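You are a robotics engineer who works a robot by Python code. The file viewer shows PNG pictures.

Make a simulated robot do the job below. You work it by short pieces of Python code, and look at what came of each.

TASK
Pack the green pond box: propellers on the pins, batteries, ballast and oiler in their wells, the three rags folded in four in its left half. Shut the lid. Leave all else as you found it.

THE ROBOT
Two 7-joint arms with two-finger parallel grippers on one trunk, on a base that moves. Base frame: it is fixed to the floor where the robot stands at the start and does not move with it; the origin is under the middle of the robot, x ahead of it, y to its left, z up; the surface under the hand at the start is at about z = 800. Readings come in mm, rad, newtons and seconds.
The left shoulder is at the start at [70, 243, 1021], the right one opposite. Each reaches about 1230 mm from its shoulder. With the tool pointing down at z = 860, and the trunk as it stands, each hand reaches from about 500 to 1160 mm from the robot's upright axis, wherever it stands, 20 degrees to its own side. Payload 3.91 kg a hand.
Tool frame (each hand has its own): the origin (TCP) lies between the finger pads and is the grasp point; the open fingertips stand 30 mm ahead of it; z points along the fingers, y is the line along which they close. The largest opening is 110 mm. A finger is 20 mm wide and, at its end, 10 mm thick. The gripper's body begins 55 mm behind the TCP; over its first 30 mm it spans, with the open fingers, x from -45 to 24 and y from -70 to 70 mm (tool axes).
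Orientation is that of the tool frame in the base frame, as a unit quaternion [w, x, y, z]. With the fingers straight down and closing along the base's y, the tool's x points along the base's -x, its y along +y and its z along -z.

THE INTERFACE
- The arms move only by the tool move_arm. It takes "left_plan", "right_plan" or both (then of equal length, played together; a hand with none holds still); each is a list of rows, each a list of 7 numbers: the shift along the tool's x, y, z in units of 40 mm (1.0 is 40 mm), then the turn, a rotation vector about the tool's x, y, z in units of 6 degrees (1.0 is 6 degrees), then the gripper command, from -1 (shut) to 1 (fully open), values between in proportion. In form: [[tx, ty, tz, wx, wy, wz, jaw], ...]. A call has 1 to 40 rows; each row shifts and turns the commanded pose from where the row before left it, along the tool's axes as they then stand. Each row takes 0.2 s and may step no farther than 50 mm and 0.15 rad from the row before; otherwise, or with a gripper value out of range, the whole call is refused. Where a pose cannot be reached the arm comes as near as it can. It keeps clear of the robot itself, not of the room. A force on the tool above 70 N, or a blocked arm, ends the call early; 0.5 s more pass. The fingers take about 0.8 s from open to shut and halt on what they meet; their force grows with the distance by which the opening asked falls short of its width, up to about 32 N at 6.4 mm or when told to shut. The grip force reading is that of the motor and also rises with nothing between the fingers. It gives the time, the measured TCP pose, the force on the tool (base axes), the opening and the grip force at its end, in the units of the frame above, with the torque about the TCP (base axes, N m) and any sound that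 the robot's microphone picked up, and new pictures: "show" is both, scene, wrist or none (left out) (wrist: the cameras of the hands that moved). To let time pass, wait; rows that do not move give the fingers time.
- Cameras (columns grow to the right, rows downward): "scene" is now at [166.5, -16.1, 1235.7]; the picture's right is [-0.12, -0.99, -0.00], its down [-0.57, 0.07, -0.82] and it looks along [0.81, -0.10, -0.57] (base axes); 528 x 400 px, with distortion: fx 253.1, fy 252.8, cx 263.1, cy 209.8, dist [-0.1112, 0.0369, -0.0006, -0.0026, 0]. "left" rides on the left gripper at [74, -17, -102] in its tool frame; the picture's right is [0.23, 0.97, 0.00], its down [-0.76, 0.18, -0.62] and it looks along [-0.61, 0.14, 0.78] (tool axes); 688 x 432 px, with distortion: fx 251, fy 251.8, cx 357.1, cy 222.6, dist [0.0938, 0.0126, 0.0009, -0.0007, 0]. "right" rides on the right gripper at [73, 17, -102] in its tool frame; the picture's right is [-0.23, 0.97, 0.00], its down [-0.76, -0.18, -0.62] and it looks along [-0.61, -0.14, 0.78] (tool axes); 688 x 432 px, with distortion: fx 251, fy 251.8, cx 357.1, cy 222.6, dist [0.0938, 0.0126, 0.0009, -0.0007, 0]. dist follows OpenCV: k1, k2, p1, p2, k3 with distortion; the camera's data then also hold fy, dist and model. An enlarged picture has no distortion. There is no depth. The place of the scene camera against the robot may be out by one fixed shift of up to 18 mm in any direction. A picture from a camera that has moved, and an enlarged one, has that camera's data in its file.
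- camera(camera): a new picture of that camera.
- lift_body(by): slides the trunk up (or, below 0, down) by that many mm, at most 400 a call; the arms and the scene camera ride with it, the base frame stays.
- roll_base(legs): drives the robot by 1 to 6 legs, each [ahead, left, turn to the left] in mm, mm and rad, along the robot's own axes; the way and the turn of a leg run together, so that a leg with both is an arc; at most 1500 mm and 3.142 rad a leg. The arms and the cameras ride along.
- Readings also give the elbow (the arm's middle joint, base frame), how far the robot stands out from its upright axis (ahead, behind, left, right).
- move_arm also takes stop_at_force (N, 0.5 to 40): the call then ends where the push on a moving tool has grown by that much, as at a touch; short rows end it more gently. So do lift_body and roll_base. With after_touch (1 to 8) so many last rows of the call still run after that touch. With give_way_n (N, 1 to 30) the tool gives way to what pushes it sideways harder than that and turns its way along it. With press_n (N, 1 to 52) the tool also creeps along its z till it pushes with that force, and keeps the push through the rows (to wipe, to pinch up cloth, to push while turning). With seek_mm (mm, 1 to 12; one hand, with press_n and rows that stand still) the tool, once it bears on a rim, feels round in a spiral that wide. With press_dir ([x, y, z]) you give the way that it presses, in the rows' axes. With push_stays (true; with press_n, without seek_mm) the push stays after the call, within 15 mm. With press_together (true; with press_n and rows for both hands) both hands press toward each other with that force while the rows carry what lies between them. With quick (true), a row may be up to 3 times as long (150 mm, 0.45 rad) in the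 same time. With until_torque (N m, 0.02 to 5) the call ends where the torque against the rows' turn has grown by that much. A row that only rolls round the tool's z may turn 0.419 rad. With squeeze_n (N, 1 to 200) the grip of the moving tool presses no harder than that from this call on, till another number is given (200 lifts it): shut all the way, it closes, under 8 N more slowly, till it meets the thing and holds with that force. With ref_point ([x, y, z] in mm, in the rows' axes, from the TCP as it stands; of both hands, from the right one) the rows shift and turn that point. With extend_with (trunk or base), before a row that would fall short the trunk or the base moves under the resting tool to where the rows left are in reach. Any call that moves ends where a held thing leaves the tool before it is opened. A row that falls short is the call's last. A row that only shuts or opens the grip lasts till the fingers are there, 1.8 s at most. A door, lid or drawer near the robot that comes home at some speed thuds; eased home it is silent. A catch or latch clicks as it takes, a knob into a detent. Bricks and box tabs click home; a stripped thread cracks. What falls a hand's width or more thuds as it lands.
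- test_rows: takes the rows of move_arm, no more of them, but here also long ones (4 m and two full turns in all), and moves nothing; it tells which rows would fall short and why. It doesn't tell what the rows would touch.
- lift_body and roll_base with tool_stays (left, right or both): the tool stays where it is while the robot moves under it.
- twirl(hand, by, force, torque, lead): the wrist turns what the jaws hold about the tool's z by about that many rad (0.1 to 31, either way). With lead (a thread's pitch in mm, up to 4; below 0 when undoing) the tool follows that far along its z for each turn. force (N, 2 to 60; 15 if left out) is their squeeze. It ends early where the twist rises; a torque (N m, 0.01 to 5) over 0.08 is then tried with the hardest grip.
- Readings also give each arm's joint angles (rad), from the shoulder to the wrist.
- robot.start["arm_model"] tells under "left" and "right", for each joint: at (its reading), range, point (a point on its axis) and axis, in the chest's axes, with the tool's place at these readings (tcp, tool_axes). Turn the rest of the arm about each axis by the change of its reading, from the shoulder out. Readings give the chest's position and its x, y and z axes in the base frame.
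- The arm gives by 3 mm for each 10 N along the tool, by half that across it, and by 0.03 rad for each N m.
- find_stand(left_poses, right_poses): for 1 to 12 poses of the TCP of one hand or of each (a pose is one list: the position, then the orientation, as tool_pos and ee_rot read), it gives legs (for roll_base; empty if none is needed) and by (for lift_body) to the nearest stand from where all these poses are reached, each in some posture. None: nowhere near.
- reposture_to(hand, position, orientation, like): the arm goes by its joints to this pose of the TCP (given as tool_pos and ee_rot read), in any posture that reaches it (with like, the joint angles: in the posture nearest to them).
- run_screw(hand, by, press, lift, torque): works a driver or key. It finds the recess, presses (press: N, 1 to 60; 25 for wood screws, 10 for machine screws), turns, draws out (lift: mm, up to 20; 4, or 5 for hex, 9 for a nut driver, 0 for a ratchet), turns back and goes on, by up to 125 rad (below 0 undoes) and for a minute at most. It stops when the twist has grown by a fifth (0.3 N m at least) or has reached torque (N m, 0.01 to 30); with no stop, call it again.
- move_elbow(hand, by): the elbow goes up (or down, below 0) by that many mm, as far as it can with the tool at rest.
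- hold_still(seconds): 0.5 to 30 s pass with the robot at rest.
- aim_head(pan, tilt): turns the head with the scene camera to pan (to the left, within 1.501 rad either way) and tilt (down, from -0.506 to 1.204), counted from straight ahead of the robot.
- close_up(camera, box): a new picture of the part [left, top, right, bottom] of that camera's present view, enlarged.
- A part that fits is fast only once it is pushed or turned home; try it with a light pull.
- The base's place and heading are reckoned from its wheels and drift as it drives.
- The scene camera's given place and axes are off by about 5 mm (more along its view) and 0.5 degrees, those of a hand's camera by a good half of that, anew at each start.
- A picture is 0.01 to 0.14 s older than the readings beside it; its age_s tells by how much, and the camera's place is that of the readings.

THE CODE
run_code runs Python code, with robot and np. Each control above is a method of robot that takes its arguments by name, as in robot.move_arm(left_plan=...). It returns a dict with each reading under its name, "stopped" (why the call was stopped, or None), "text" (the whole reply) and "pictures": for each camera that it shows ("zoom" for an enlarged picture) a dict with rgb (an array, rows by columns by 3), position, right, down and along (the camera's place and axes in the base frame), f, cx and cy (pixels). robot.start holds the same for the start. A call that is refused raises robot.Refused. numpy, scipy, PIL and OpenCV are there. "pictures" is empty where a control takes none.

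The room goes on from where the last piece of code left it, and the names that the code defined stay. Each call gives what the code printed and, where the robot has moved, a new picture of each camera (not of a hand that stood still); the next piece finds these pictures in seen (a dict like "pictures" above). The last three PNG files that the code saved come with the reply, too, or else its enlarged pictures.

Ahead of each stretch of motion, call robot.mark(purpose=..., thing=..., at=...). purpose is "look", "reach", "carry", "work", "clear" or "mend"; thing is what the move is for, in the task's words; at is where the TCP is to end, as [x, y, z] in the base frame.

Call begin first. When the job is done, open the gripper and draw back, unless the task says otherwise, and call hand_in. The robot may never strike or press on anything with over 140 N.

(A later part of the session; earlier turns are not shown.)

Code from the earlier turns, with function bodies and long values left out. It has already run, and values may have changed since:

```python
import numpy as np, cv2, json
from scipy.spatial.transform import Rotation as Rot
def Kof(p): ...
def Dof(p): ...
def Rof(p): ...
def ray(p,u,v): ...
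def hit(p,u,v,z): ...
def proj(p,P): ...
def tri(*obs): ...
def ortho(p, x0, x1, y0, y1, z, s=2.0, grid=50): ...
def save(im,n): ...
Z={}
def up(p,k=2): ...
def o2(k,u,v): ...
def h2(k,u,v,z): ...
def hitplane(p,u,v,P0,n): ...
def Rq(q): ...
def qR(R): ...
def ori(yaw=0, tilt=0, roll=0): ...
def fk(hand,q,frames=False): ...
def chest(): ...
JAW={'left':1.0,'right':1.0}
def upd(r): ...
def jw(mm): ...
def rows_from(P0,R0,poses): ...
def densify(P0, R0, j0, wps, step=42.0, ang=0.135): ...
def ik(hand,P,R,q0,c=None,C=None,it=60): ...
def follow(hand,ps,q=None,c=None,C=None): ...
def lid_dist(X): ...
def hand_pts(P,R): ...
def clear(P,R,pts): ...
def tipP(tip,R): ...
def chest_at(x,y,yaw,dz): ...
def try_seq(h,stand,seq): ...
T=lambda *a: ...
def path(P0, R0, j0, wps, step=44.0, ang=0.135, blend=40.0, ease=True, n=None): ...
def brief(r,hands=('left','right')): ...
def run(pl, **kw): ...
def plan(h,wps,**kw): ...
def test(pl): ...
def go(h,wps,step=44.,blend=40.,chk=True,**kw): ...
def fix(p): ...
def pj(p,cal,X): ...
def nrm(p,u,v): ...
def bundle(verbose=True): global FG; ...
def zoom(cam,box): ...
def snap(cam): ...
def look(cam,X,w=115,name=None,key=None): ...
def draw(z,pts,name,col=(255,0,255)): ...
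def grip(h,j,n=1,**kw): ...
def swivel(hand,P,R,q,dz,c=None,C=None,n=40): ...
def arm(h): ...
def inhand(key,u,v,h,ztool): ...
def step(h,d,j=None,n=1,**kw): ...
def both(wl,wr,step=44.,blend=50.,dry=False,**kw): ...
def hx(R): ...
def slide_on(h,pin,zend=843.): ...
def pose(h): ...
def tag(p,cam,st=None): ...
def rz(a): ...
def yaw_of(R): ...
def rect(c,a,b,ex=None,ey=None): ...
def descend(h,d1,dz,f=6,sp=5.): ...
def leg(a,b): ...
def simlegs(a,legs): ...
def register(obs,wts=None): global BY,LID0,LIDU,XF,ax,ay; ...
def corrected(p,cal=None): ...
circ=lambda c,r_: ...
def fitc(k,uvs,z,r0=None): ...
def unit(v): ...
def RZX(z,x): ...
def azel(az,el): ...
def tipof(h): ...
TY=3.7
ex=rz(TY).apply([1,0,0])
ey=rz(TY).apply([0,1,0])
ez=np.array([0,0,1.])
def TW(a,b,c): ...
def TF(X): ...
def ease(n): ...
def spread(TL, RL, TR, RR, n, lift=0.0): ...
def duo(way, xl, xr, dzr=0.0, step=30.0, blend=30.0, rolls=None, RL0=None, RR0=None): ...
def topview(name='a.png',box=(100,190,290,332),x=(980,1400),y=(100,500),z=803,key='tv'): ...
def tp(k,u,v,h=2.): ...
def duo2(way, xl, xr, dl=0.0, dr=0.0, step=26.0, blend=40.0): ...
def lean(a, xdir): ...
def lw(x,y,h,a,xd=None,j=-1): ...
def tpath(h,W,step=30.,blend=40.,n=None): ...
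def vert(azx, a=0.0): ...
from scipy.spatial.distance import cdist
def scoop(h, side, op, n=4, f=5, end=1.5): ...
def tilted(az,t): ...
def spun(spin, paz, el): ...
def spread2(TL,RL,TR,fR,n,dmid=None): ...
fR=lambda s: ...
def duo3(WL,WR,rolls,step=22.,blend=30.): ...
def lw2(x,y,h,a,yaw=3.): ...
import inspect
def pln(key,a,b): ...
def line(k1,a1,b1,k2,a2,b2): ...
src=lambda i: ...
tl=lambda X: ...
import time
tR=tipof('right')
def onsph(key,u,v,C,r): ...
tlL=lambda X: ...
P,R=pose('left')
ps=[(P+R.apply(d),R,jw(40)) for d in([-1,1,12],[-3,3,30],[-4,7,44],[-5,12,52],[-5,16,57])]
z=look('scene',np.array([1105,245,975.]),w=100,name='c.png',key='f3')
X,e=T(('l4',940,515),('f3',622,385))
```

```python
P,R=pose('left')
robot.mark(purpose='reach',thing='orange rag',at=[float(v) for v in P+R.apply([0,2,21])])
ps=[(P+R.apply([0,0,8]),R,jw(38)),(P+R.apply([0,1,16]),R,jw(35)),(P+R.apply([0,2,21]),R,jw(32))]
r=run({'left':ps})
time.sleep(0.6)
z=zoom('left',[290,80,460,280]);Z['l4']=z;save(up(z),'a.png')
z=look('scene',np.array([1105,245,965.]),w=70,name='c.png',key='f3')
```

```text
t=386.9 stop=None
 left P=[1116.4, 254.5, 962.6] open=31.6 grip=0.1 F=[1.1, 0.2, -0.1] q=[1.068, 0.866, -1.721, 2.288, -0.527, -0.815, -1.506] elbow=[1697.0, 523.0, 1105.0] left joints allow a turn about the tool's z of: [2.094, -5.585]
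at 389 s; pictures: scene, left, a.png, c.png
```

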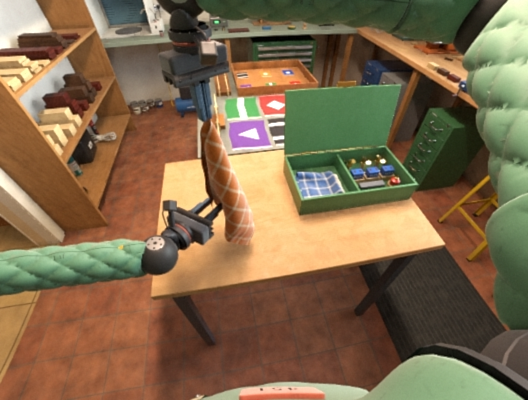

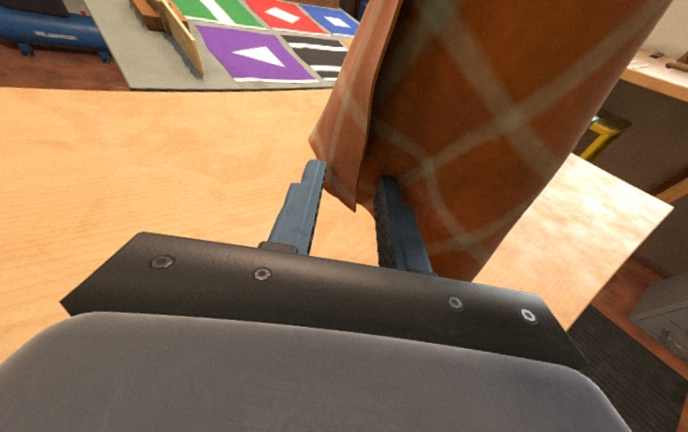

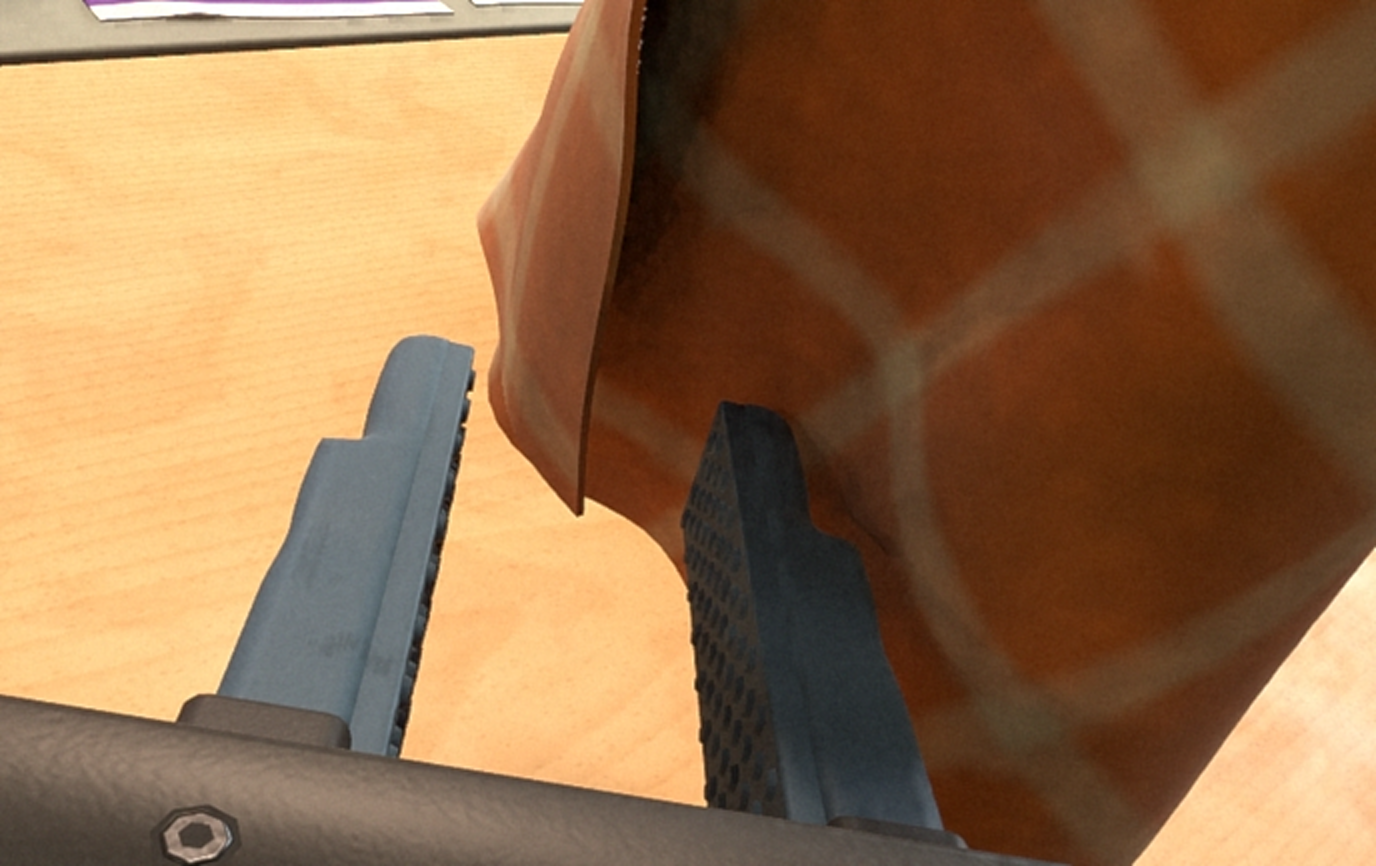

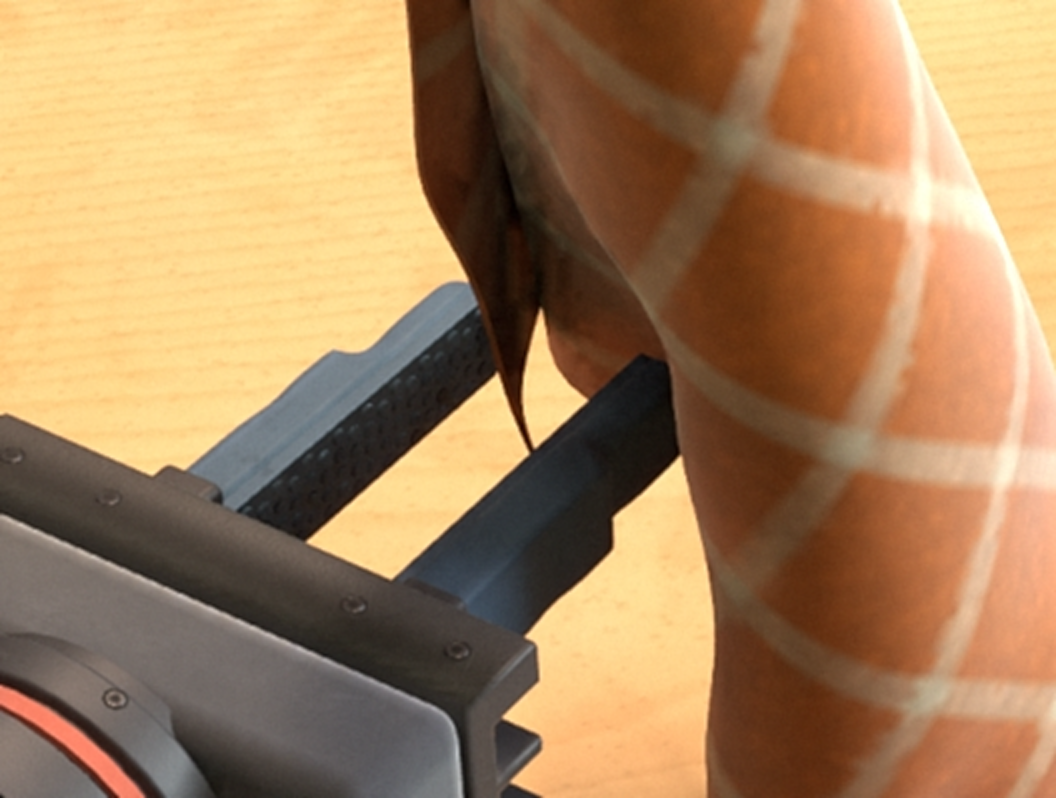

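```python
X,e=T(('l4',580,515),('f3',532,452));print(X,e,tlL(X),np.linalg.norm(X-tR))
robot.mark(purpose='reach',thing='orange rag',at=[float(v) for v in pose('left')[0]])
r=grip('left',-1)
z=zoom('left',[290,80,460,280]);Z['l4']=z;save(up(z),'a.png')
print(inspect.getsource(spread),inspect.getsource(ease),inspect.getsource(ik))
```

```text
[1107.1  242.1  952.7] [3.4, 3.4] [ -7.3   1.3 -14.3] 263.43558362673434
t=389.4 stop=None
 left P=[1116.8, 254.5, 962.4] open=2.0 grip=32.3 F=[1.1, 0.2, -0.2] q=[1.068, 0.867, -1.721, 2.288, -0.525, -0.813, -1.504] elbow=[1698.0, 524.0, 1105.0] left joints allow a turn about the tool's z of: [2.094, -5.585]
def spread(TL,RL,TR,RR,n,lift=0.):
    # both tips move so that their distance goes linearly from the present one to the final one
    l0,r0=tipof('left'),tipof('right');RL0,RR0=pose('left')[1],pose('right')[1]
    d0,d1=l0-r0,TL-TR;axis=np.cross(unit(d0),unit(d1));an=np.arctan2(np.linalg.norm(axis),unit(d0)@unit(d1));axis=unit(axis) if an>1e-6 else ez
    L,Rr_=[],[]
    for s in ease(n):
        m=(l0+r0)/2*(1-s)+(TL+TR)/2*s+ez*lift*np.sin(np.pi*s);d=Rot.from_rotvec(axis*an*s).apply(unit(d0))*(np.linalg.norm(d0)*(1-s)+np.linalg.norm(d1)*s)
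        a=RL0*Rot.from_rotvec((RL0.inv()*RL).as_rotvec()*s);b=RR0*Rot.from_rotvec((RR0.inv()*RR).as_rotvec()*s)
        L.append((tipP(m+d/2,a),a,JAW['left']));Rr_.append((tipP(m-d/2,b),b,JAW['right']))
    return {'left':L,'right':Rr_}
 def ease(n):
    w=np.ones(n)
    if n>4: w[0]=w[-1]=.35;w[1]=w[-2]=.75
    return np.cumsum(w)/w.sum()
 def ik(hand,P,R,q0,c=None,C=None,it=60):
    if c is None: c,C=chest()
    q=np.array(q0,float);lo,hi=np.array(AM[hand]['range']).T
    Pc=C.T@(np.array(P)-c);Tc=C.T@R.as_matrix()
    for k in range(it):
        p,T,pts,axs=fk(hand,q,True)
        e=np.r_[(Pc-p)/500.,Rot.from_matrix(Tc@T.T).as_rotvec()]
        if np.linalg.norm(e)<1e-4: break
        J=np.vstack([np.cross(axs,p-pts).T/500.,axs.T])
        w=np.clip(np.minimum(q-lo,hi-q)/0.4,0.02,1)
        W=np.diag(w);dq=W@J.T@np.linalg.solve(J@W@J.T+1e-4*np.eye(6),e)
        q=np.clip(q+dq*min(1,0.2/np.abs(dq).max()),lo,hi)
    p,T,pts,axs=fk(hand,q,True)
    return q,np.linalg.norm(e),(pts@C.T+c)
at 390 s; pictures: scene, left, a.png
```

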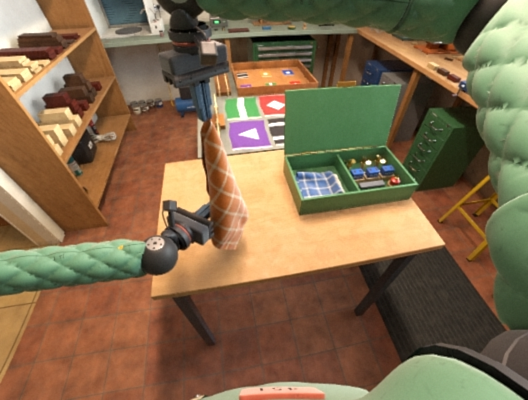

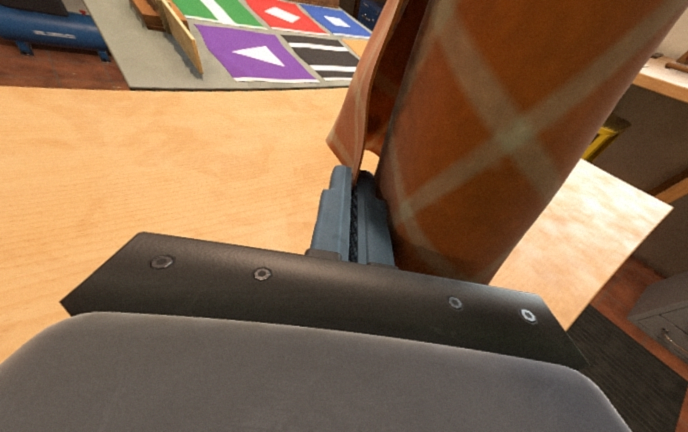

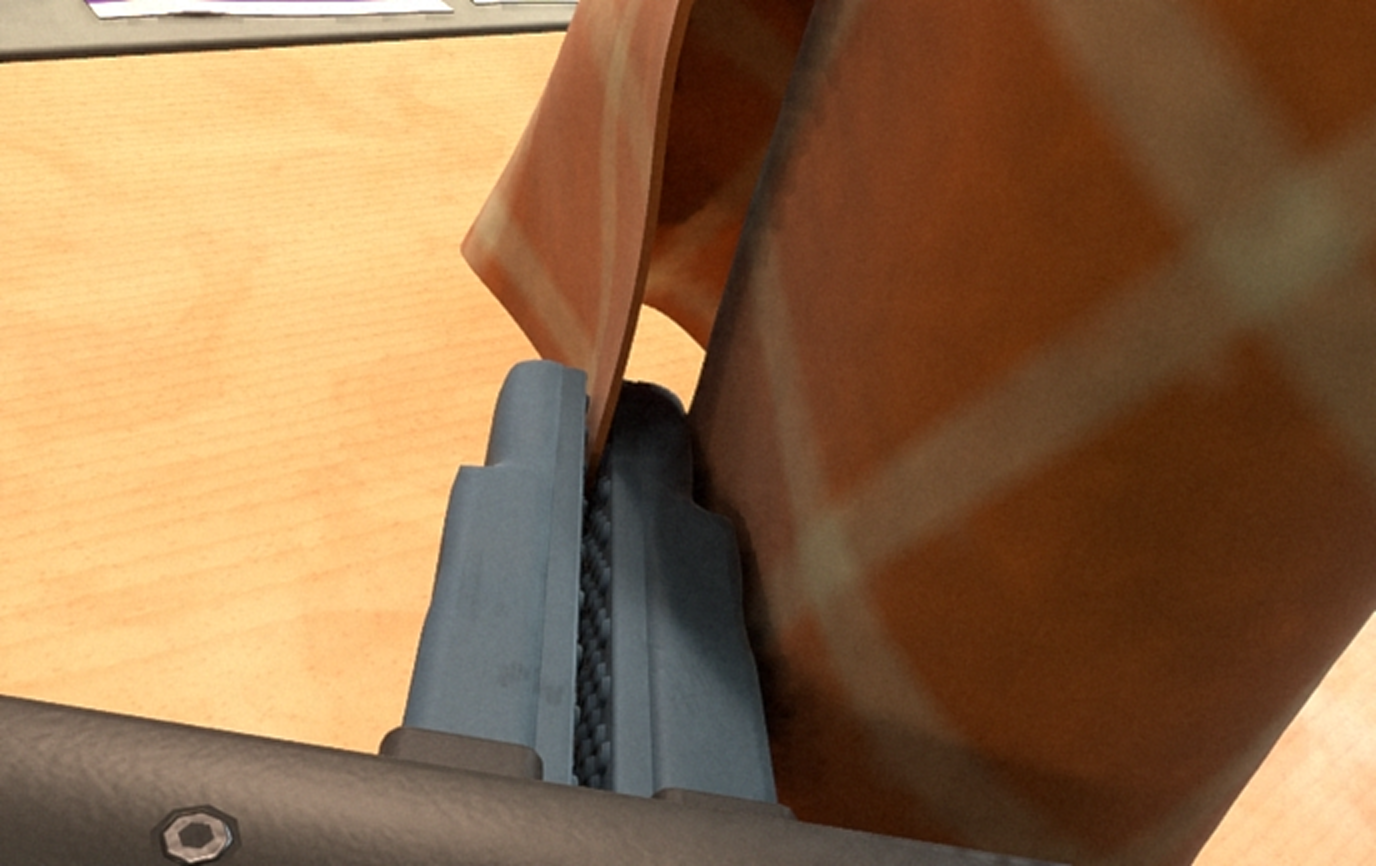

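```python
print(np.linalg.norm(tipof('left')-tipof('right')))
def spread3(TL,fL,TR,fR,n,dmid=20.,lift=0.):
    l0,r0=tipof('left'),tipof('right');d0,d1=l0-r0,TL-TR;axis=np.cross(unit(d0),unit(d1));an=np.arctan2(np.linalg.norm(axis),unit(d0)@unit(d1));axis=unit(axis)
    L,Rr=[],[]
    for s in ease(n):
        m=(l0+r0)/2*(1-s)+(TL+TR)/2*s+ez*lift*np.sin(np.pi*s)
        d=Rot.from_rotvec(axis*an*s).apply(unit(d0))*(np.linalg.norm(d0)*(1-s)+np.linalg.norm(d1)*s-dmid*np.sin(np.pi*s**.6))
        a,b=fL(s),fR(s);L.append((tipP(m+d/2,a),a,-1));Rr.append((tipP(m-d/2,b),b,-1))
    return {'left':L,'right':Rr}
RL=ori(TY,12);RR=ori(TY,-55)
def fL(s):
    az=236+(180+TY-236)*min(1,s/.55)**.9;el=-10-68*max(0,(s-.12)/.88)
    return RZX(azel(az,el),azel(az,el+90))
def fR(s): return spun(125+(180+TY-125)*min(1,s*1.15),TY-25*(1-s),-90+55*s+1e-4)
print((fL(1).inv()*RL).magnitude(),(fR(1).inv()*RR).magnitude(),(fL(0).inv()*pose('left')[1]).magnitude())
def tw(x,y,h,roll,tilt): R=Rot.from_rotvec(ex*np.radians(roll))*ori(TY,tilt);return (TW(x,y,h),R,-1)
for xl in(20,-10):
    xr=xl-255
    pl=spread3(TW(xl-5,2,350),fL,TW(xr+15,2,350),fR,22)
    way=[(24,262,12,55),(-70,205,14,55),(-215,130,8,55),(-245,130,6,55),(-190,150,-4,55),(-115,125,-18,55),(-60,70,-22,45),(-38,17,-26,33)]
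    for h,x in(('left',xl),('right',xr)):
        W=[tw(x,y,z,ro,12 if h=='left' else -t) for y,z,ro,t in way]
        P0,R0_,_=pl[h][-1];ps=[(tipP(P,R),R,j) for P,R,j in path(P0+R0_.apply([0,0,30]),R0_,-1,W,step=30,blend=10)]
        f=follow(h,pl[h]+ps);Q=np.array([a[0] for a in f])
        print(xl,h,round(max(a[1] for a in f),3),'min',np.round(Q.min(0),2),'max',np.round(Q.max(0),2),'end',np.round(Q[-1],2),'low',round(hand_pts(*ps[-1][:2])[:,2].min()))
    test(pl)
    print(min(cdist(hand_pts(*x[:2]),hand_pts(*y[:2])).min() for x,y in zip(pl['left'],pl['right'])),[max((pl[h][i][1].inv()*pl[h][i+1][1]).magnitude() for i in range(21)) for h in pl])
```

```text
258.65081031201373
1.97538720003668e-16 1.7453292521282154e-06 0.004765625673529115
20 left 0.0 min [ 1.1  0.7 -2.6  1.9 -2.8 -0.7 -1.7] max [ 2.6  1.1 -1.7  2.5 -0.2  1.   0.3] end [ 1.7  1.  -2.6  2.4 -2.8  0.8  0.3] low 854
20 right 0.855 min [ 0.5  0.6 -2.3  1.9 -2.8  0.  -3. ] max [ 1.8  1.  -0.7  2.5 -1.4  1.6 -2.2] end [ 1.   0.8 -1.8  2.3 -2.8  0.9 -3. ] low 840
22 rows: right hand would fall short: row 17, 18 (row 17: joint 7 at its end (1 is at the shoulder); short by 4.0 mm and 0.052 rad; another posture of the arm reaches the last pose; with extend_with the robot looks for a place from which the rows are in reach)
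196.47775230401436 [0.10634881780877899, 0.07520251928514125]
-10 left 0.0 min [ 1.1  0.6 -2.6  1.9 -2.8 -0.7 -1.7] max [ 2.6  1.1 -1.7  2.5 -0.1  0.9  0.4] end [ 1.7  0.9 -2.6  2.4 -2.8  0.9  0.4] low 854
-10 right 0.893 min [ 0.4  0.6 -2.4  1.9 -2.8 -0.  -3. ] max [ 1.8  0.9 -0.6  2.5 -1.4  1.6 -2.2] end [ 1.1  0.9 -1.8  2.3 -2.8  0.8 -3. ] low 840
22 rows: right hand would fall short: row 17, 18, 21 (row 17: joint 7 at its end (1 is at the shoulder); short by 9.0 mm and 0.105 rad; another posture of the arm reaches the last pose; with extend_with the robot looks for a place from which the rows are in reach)
196.47775230401433 [0.10634881780877899, 0.07520251928514125]
at 392 s; pictures: scene
```

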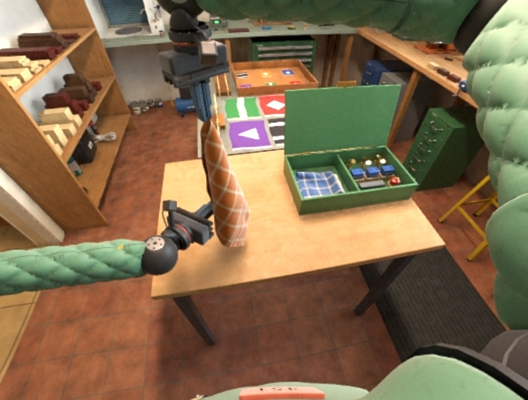

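```python
def RRf(spin,paz,t): return spun(spin,paz,-90+t+1e-4)
for sp,pz in((170,-5),(165,-10),(160,-10),(170,-20),(175,-25)):
    fR=lambda s: RRf(125+(sp-125)*s,pz-20*(1-s),55*s)
    pl=spread3(TW(15,2,350),fL,TW(-220,2,350),fR,22)
    way=[(24,262,sp,pz,55),(-70,205,sp,pz,55),(-280,130,sp,pz,55),(-310,130,sp,pz,55),(-255,150,sp+3,pz-8,55),(-180,125,sp+8,pz-18,55),(-125,70,sp+10,pz-22,50),(-103,17,sp+10,pz-30,42)]
    W=[(TW(-235,y,z),RRf(a,b,c),-1) for y,z,a,b,c in way]
    P0,R0_,_=pl['right'][-1];ps=[(tipP(P,R),R,j) for P,R,j in path(P0+R0_.apply([0,0,30]),R0_,-1,W,step=30,blend=10)]
    f=follow('right',pl['right']+ps);Q=np.array([a[0] for a in f])
    print(sp,pz,round(max(a[1] for a in f),3),'min',np.round(Q.min(0),2),'max',np.round(Q.max(0),2),'low',round(hand_pts(*ps[-1][:2])[:,2].min()))
    print('  q7',np.round(Q[::4,6],2));print('  q5',np.round(Q[::4,4],2))
    print('  y axis',np.round(RRf(sp,pz,55).apply([0,1,0]),2),np.round(ps[-1][1].apply([0,1,0]),2));test(pl)
```

```text
170 -5 0.115 min [ 0.9  0.5 -2.6  1.8 -2.7 -0.3 -3. ] max [ 2.   1.  -1.4  2.5 -1.4  1.6 -2.2] low 841
  q7 [-2.2 -2.3 -2.4 -2.6 -2.7 -2.8 -2.8 -3.  -2.9 -2.4 -3.  -3. ]
  q5 [-1.4 -1.4 -1.5 -1.6 -1.7 -1.8 -2.  -1.9 -1.7 -2.2 -2.2 -2.6]
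  y axis [0.1 1.  0.1] [ 0.1  0.9 -0.4]
22 rows: right hand would fall short: row 19, 20, 21 (row 19: joint 4 at its end (1 is at the shoulder); short by 11.0 mm and 0.052 rad; the last pose is in reach with the trunk moved by -150.0 mm; with extend_with the robot looks for a place from which the rows are in reach)
165 -10 0.165 min [ 0.8  0.5 -2.6  1.9 -2.8 -0.3 -3. ] max [ 2.   1.  -1.4  2.5 -1.4  1.6 -2.2] low 841
  q7 [-2.2 -2.3 -2.4 -2.5 -2.6 -2.6 -2.6 -2.8 -3.  -2.6 -3.  -3. ]
  q5 [-1.4 -1.4 -1.5 -1.6 -1.8 -2.  -2.2 -2.1 -1.9 -1.9 -2.3 -2.7]
  y axis [0.2 1.  0.1] [ 0.2  0.9 -0.4]
22 rows: right hand would fall short: row 17, 18, 19, 20, 21 (row 17: joint 4 at its end (1 is at the shoulder); short by 3.0 mm and 0.017 rad; the last pose is in reach with the trunk moved by 150.0 mm; with extend_with the robot looks for a place from which the rows are in reach)
160 -10 1.091 min [ 1.3 -0.4 -2.6  1.9 -2.2 -1.2 -3. ] max [ 2.3  1.  -1.4  2.5 -0.7  1.6 -2.2] low 840
  q7 [-2.2 -2.3 -2.4 -2.4 -2.5 -2.5 -2.5 -2.7 -3.  -2.6 -3.  -3. ]
  q5 [-1.4 -1.4 -1.5 -1.6 -1.8 -2.  -2.2 -2.1 -1.8 -1.9 -1.1 -0.8]
  y axis [0.3 0.9 0.1] [ 0.3  0.9 -0.3]
22 rows: right hand would fall short: row 17, 18, 19, 20, 21 (row 17: joint 4 at its end (1 is at the shoulder); short by 3.0 mm and 0.017 rad; the last pose is in reach with the trunk moved by 150.0 mm; with extend_with the robot looks for a place from which the rows are in reach)
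170 -20 0.258 min [ 0.8  0.6 -2.1  1.9 -2.9  0.1 -3. ] max [ 1.8  1.  -1.4  2.5 -1.4  1.6 -2.2] low 835
  q7 [-2.2 -2.3 -2.4 -2.5 -2.5 -2.5 -2.5 -2.6 -2.7 -2.9 -2.8 -3. ]
  q5 [-1.4 -1.5 -1.6 -1.7 -1.9 -2.2 -2.5 -2.5 -2.4 -2.1 -2.7 -2.9]
  y axis [ 0.2  1.  -0.1] [ 0.1  0.8 -0.5]
22 rows: right hand would fall short: row 16, 17, 18, 19, 20, 21, 22 (row 16: joint 4 at its end (1 is at the shoulder); short by 10.0 mm and 0.052 rad; the last pose is in reach with the trunk moved by 200.0 mm; with extend_with the robot looks for a place from which the rows are in reach)
175 -25 0.299 min [ 0.9  0.6 -2.   1.9 -2.9  0.2 -3. ] max [ 1.8  1.  -1.4  2.5 -1.4  1.6 -2.2] low 833
  q7 [-2.2 -2.3 -2.4 -2.5 -2.5 -2.5 -2.5 -2.6 -2.7 -2.7 -2.7 -3. ]
  q5 [-1.4 -1.5 -1.6 -1.8 -2.  -2.3 -2.6 -2.7 -2.6 -2.4 -2.8 -2.9]
  y axis [ 0.2  0.9 -0.3] [ 0.   0.8 -0.6]
22 rows: right hand would fall short: row 15, 16, 17, 18, 19, 20, 21, 22 (row 15: joint 4 at its end (1 is at the shoulder); short by 5.0 mm and 0.017 rad; the last pose is in reach with the trunk moved by -250.0 mm; with extend_with the robot looks for a place from which the rows are in reach)
at 392 s; pictures: scene
```

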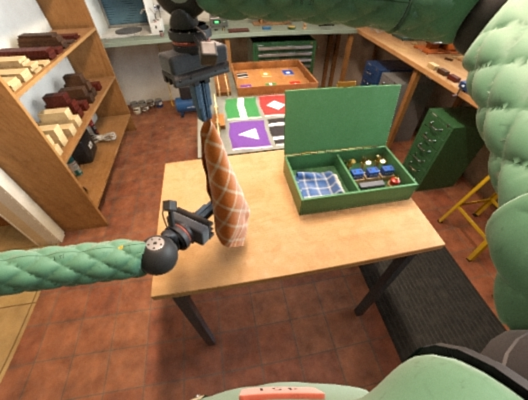

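```python
def fullpath(sp,pz,t,xl=20,dx=255):
    fR=lambda s: RRf(125+(sp-125)*s,pz-10*(1-s),t*s)
    pl=spread3(TW(xl-5,2,350),fL,TW(xl-dx+15,2,350),fR,22)
    way=[(24,262,10,sp,pz,t),(-70,205,10,sp-3,pz,t+5),(-280,130,6,sp-8,pz,t+15),(-310,130,4,sp-8,pz,t+15),(-255,150,-4,sp-6,pz-5,t+15),(-180,125,-14,sp-2,pz-12,t+12),(-125,70,-20,sp,pz-20,t+8),(-103,17,-24,sp,pz-28,t+3)]
    W={'right':[(TW(xl-dx,y,z),RRf(a,b,c),-1) for y,z,ro,a,b,c in way],'left':[tw(xl,y,z,ro,12) for y,z,ro,a,b,c in way]}
    out={}
    for h in W:
        P0,R0_,_=pl[h][-1];out[h]=pl[h]+[(tipP(P,R),R,j) for P,R,j in path(P0+R0_.apply([0,0,30]),R0_,-1,W[h],step=40,blend=10,n=30)]
    return pl,out
for sp,pz,t in((155,0,35),(150,0,35),(145,0,35)):
    pl,out=fullpath(sp,pz,t)
    for h in out:
        f=follow(h,out[h]);Q=np.array([a[0] for a in f])
        print(sp,h,round(max(a[1] for a in f),3),'min',np.round(Q.min(0),2),'max',np.round(Q.max(0),2),'low',round(hand_pts(*out[h][-1][:2])[:,2].min()))
    test({h:out[h][1:22:2]+out[h][22:] for h in out} if False else pl)
    sub={h:out[h][1::2] for h in out}
    print(robot.test_rows(**{h+'_plan':rows_from(*pose(h),sub[h]) for h in sub})['text'][:400])
```

```text
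155 right 0.26 min [ 0.9  0.6 -1.9  1.8 -2.6  0.5 -3. ] max [ 1.8  0.9 -1.   2.5 -1.3  1.6 -2.2] low 854
155 left 0.0 min [ 1.1  0.6 -2.6  1.7 -2.6 -0.7 -1.7] max [ 2.6  1.1 -1.7  2.5 -0.2  1.   0.2] low 857
22 rows: every row is in reach
right hand would fall short: row 13, 18, 19, 20, 21, 22 (row 13: joint 4 at its end (1 is at the shoulder); short by 50.0 mm and 0.0 rad; another posture of the arm reaches the last pose; with extend_with the robot looks for a place from which the rows are in reach)
150 right 0.174 min [ 0.8  0.6 -1.6  1.8 -2.5  0.7 -3. ] max [ 1.8  0.9 -1.   2.5 -1.3  1.6 -2.2] low 854
150 left 0.0 min [ 1.1  0.6 -2.6  1.7 -2.6 -0.7 -1.7] max [ 2.6  1.1 -1.7  2.5 -0.2  1.   0.2] low 857
22 rows: every row is in reach
right hand would fall short: row 13, 19, 20, 21, 22 (row 13: joint 4 at its end (1 is at the shoulder); short by 50.0 mm and 0.0 rad; another posture of the arm reaches the last pose; with extend_with the robot looks for a place from which the rows are in reach)
145 right 0.088 min [ 0.7  0.6 -1.6  1.8 -2.5  0.7 -3. ] max [ 1.8  0.9 -1.   2.5 -1.3  1.6 -2.2] low 852
145 left 0.0 min [ 1.1  0.6 -2.6  1.7 -2.6 -0.7 -1.7] max [ 2.6  1.1 -1.7  2.5 -0.2  1.   0.2] low 857
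22 rows: every row is in reach
right hand would fall short: row 13, 20, 21 (row 13: joint 4 at its end (1 is at the shoulder); short by 50.0 mm and 0.0 rad; another posture of the arm reaches the last pose; with extend_with the robot looks for a place from which the rows are in reach)
at 392 s; pictures: scene
```

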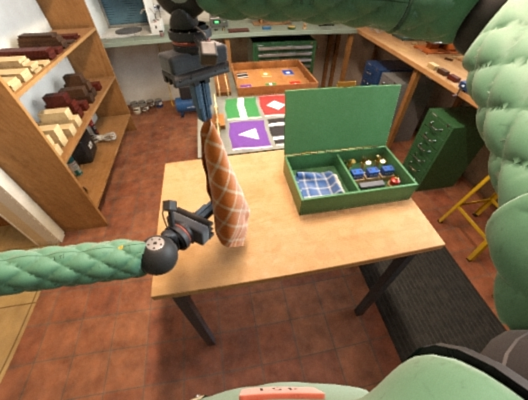

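```python
fR=lambda s: RRf(125+(152-125)*s,-10*(1-s),30*s)
pl=spread3(TW(15,-5,350),fL,TW(-228,-5,355),fR,22,dmid=22)
print(min(cdist(hand_pts(*x[:2]),hand_pts(*y[:2])).min() for x,y in zip(pl['left'],pl['right'])))
if test(pl):
    robot.mark(purpose='work',thing='orange rag',at=[float(v) for v in pl['left'][-1][0]])
    r=run(pl)
time.sleep(1.5)
z=look('scene',TW(-110,0,210),w=290,name='a.png',key='f1')
s=snap('left');save(up(s),'b.png');Z['l1']=s
s=snap('right');save(up(s),'c.png');Z['r1']=s
```

```text
150.8730454669274
22 rows: every row is in reach
t=397.4 stop=None
 left P=[1324.0, 415.4, 1180.1] open=2.0 grip=31.9 F=[0.0, -0.3, 0.2] q=[2.347, 1.19, -2.217, 2.487, -1.258, 1.222, -0.417] elbow=[1788.0, 682.0, 1437.0]
 right P=[1058.8, 397.0, 1181.9] open=2.0 grip=32.2 F=[0.2, 0.2, 1.4] q=[1.569, 0.813, -1.415, 2.478, -1.553, 1.15, -2.464] elbow=[466.0, 353.0, 1298.0] left joints allow a turn about the tool's z of: [2.618, -3.491] right joints allow a turn about the tool's z of: [5.411, -0.524]
at 400 s; pictures: scene, right, left, a.png, b.png, c.png
```

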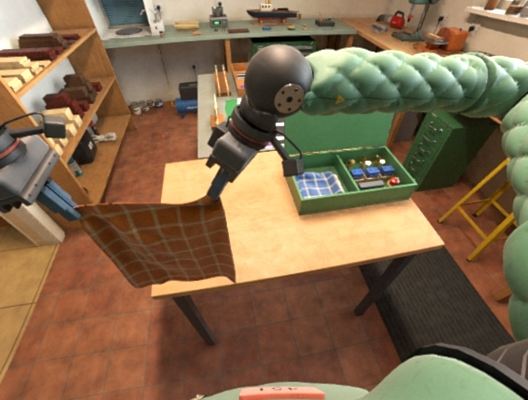

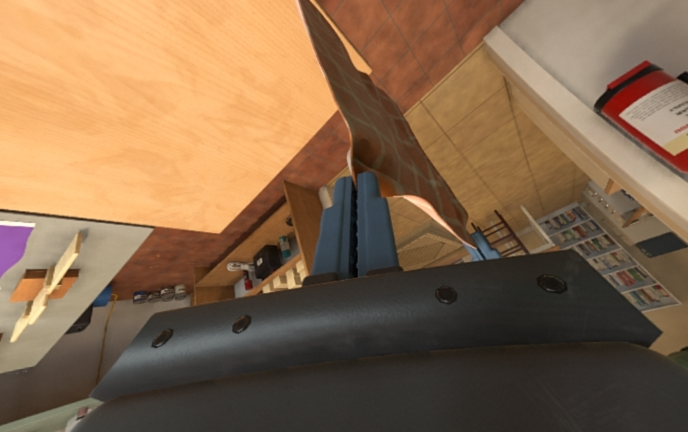

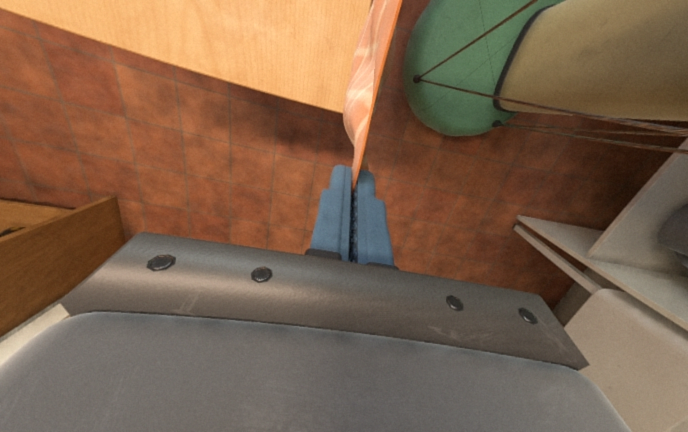

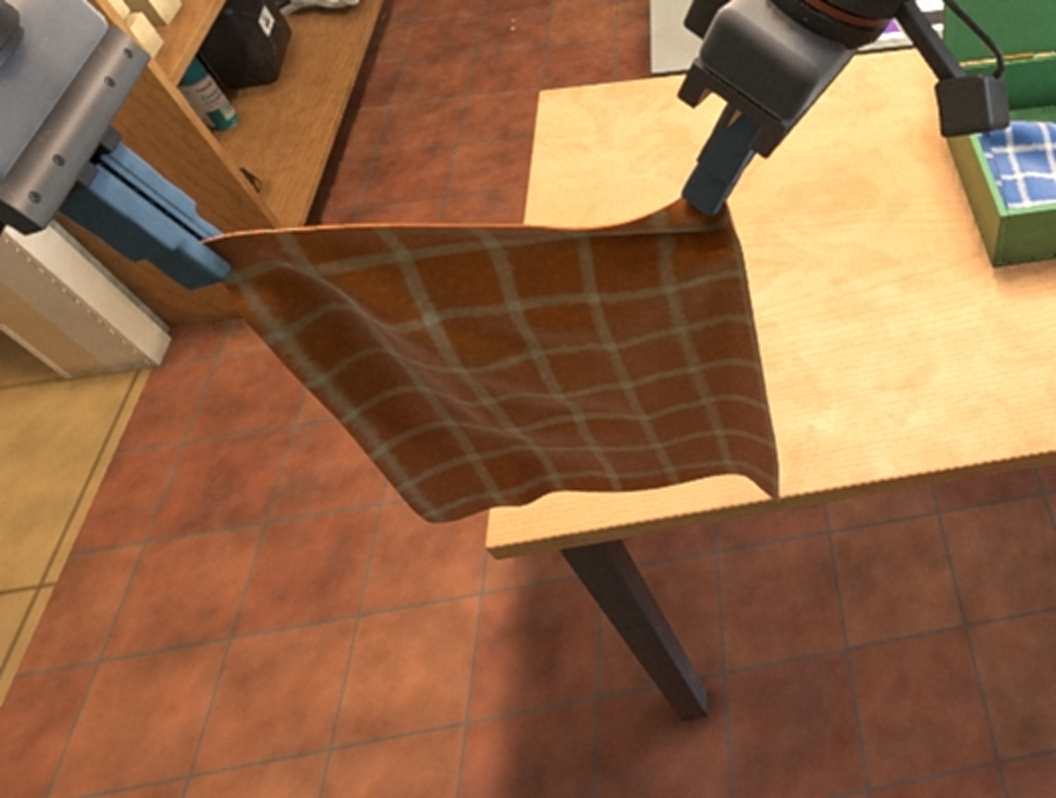

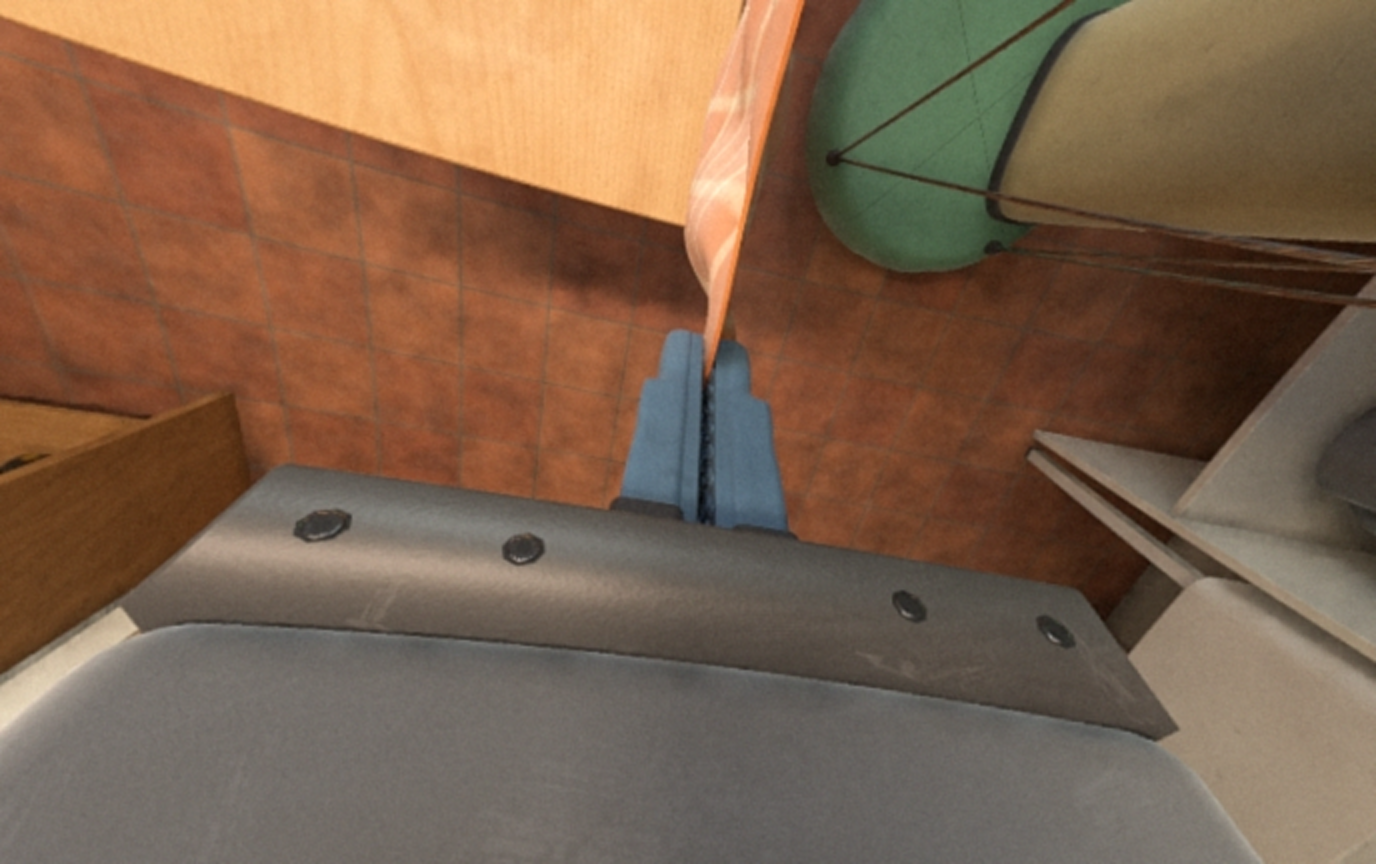

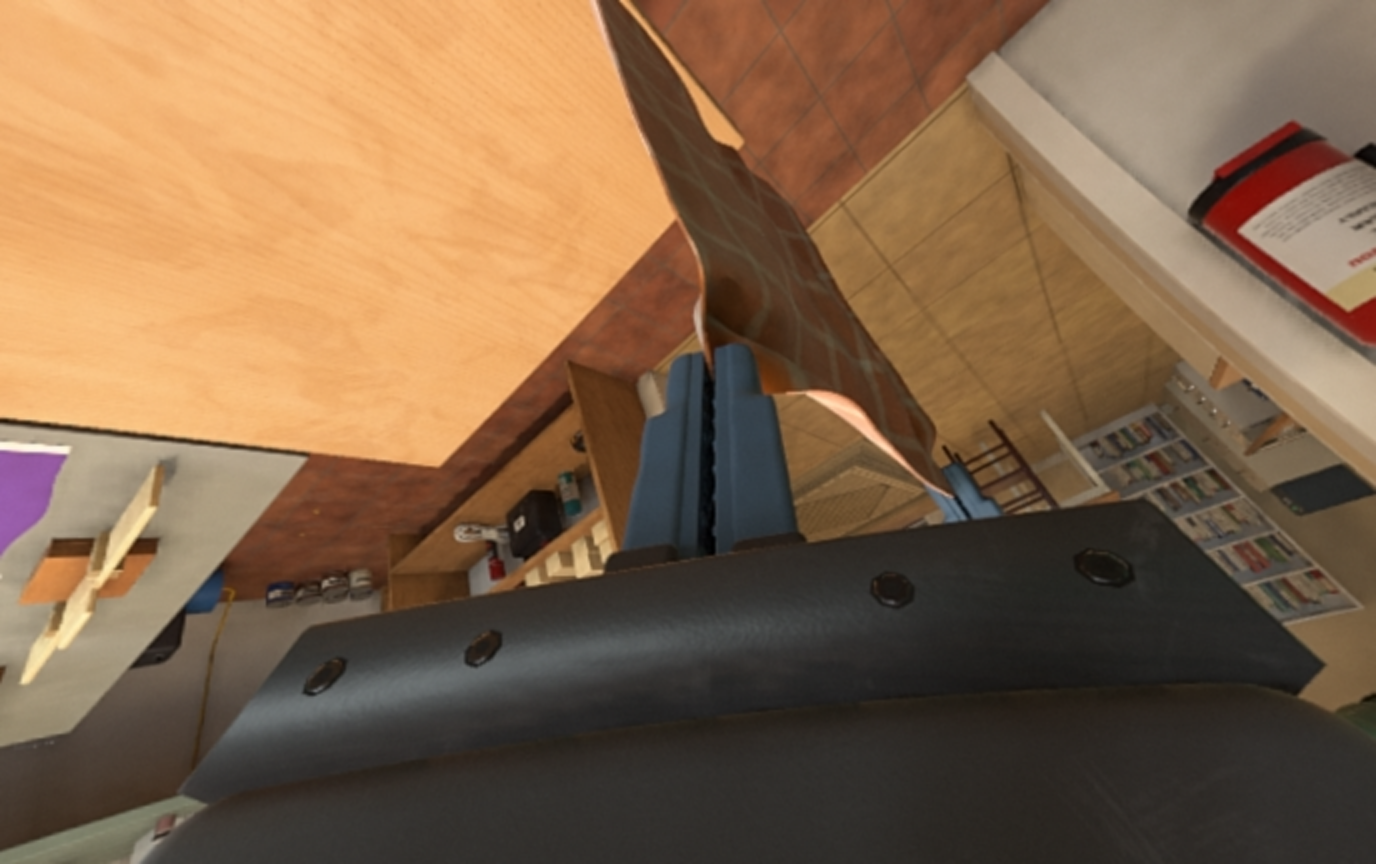

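```python
def duo4(way,step=30.,blend=30.):
    # way rows: (left x,y,h,roll),(right x,y,h,spin,paz,tilt)
    W={'left':[tw(*l,12) for l,r in way],'right':[(TW(*r[:3]),RRf(*r[3:]),-1) for l,r in way]}
    n=max(len(path(tipof(h),pose(h)[1],JAW[h],W[h],step=step,blend=blend)) for h in W)
    return {h:tpath(h,W[h],step=step,blend=blend,n=n) for h in W}
for uv in[(432,520),(778,497),(600,490)]: print(np.round(TF(hitplane(*o2('f1',*uv),TW(0,-5,0),ey)),1))
way=[((19,-22,322,3),(-230,-22,325,151,2,31)),((20,-70,268,6),(-230,-70,271,149,5,34)),((20,-155,188,8),(-230,-155,191,145,6,38)),((20,-262,128,8),(-230,-262,131,140,6,42))]
pl=duo4(way,step=26)
for h in pl:
    Q=np.array([a[0] for a in follow(h,pl[h])]);print(h,np.round(Q[-1],2))
print(np.round([np.linalg.norm(a[0]+a[1].apply([0,0,30])-b[0]-b[1].apply([0,0,30])) for a,b in zip(pl['left'],pl['right'])]))
if test(pl):
    robot.mark(purpose='work',thing='orange rag',at=[float(v) for v in pl['left'][-1][0]])
    r=run(pl)
z=look('scene',TW(-110,-150,40),w=170,name='a.png',key='f1')
s=snap('left');save(up(s),'b.png');Z['l1']=s
s=snap('right');save(up(s),'c.png');Z['r1']=s
```

```text
[23.9 -5.  52.4]
[-236.    -5.    -8.5]
[-102.7   -5.    55.8]
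left [ 1.8  0.8 -2.2  1.8 -1.2  1.  -0.8]
right [ 1.   0.7 -1.2  1.8 -1.6  1.1 -3. ]
[246. 249. 249. 250. 250. 250. 250. 250. 250. 250. 250. 250. 250. 250.
 250.]
15 rows: every row is in reach
t=404.4 stop=None
 left P=[1345.7, 155.8, 958.4] open=2.0 grip=32.3 F=[-0.3, 0.1, 0.3] q=[1.796, 0.846, -2.15, 1.822, -1.264, 1.068, -0.773] elbow=[1697.0, 475.0, 1358.0]
 right P=[1068.7, 138.9, 954.4] open=2.0 grip=31.9 F=[-0.1, 0.2, 1.9] q=[1.157, 0.742, -1.403, 1.854, -1.484, 0.911, -2.988] elbow=[494.0, 363.0, 1129.0] left joints allow a turn about the tool's z of: [2.269, -3.84] right joints allow a turn about the tool's z of: [6.283, 0.0]
at 405 s; pictures: scene, right, left, a.png, b.png, c.png
```

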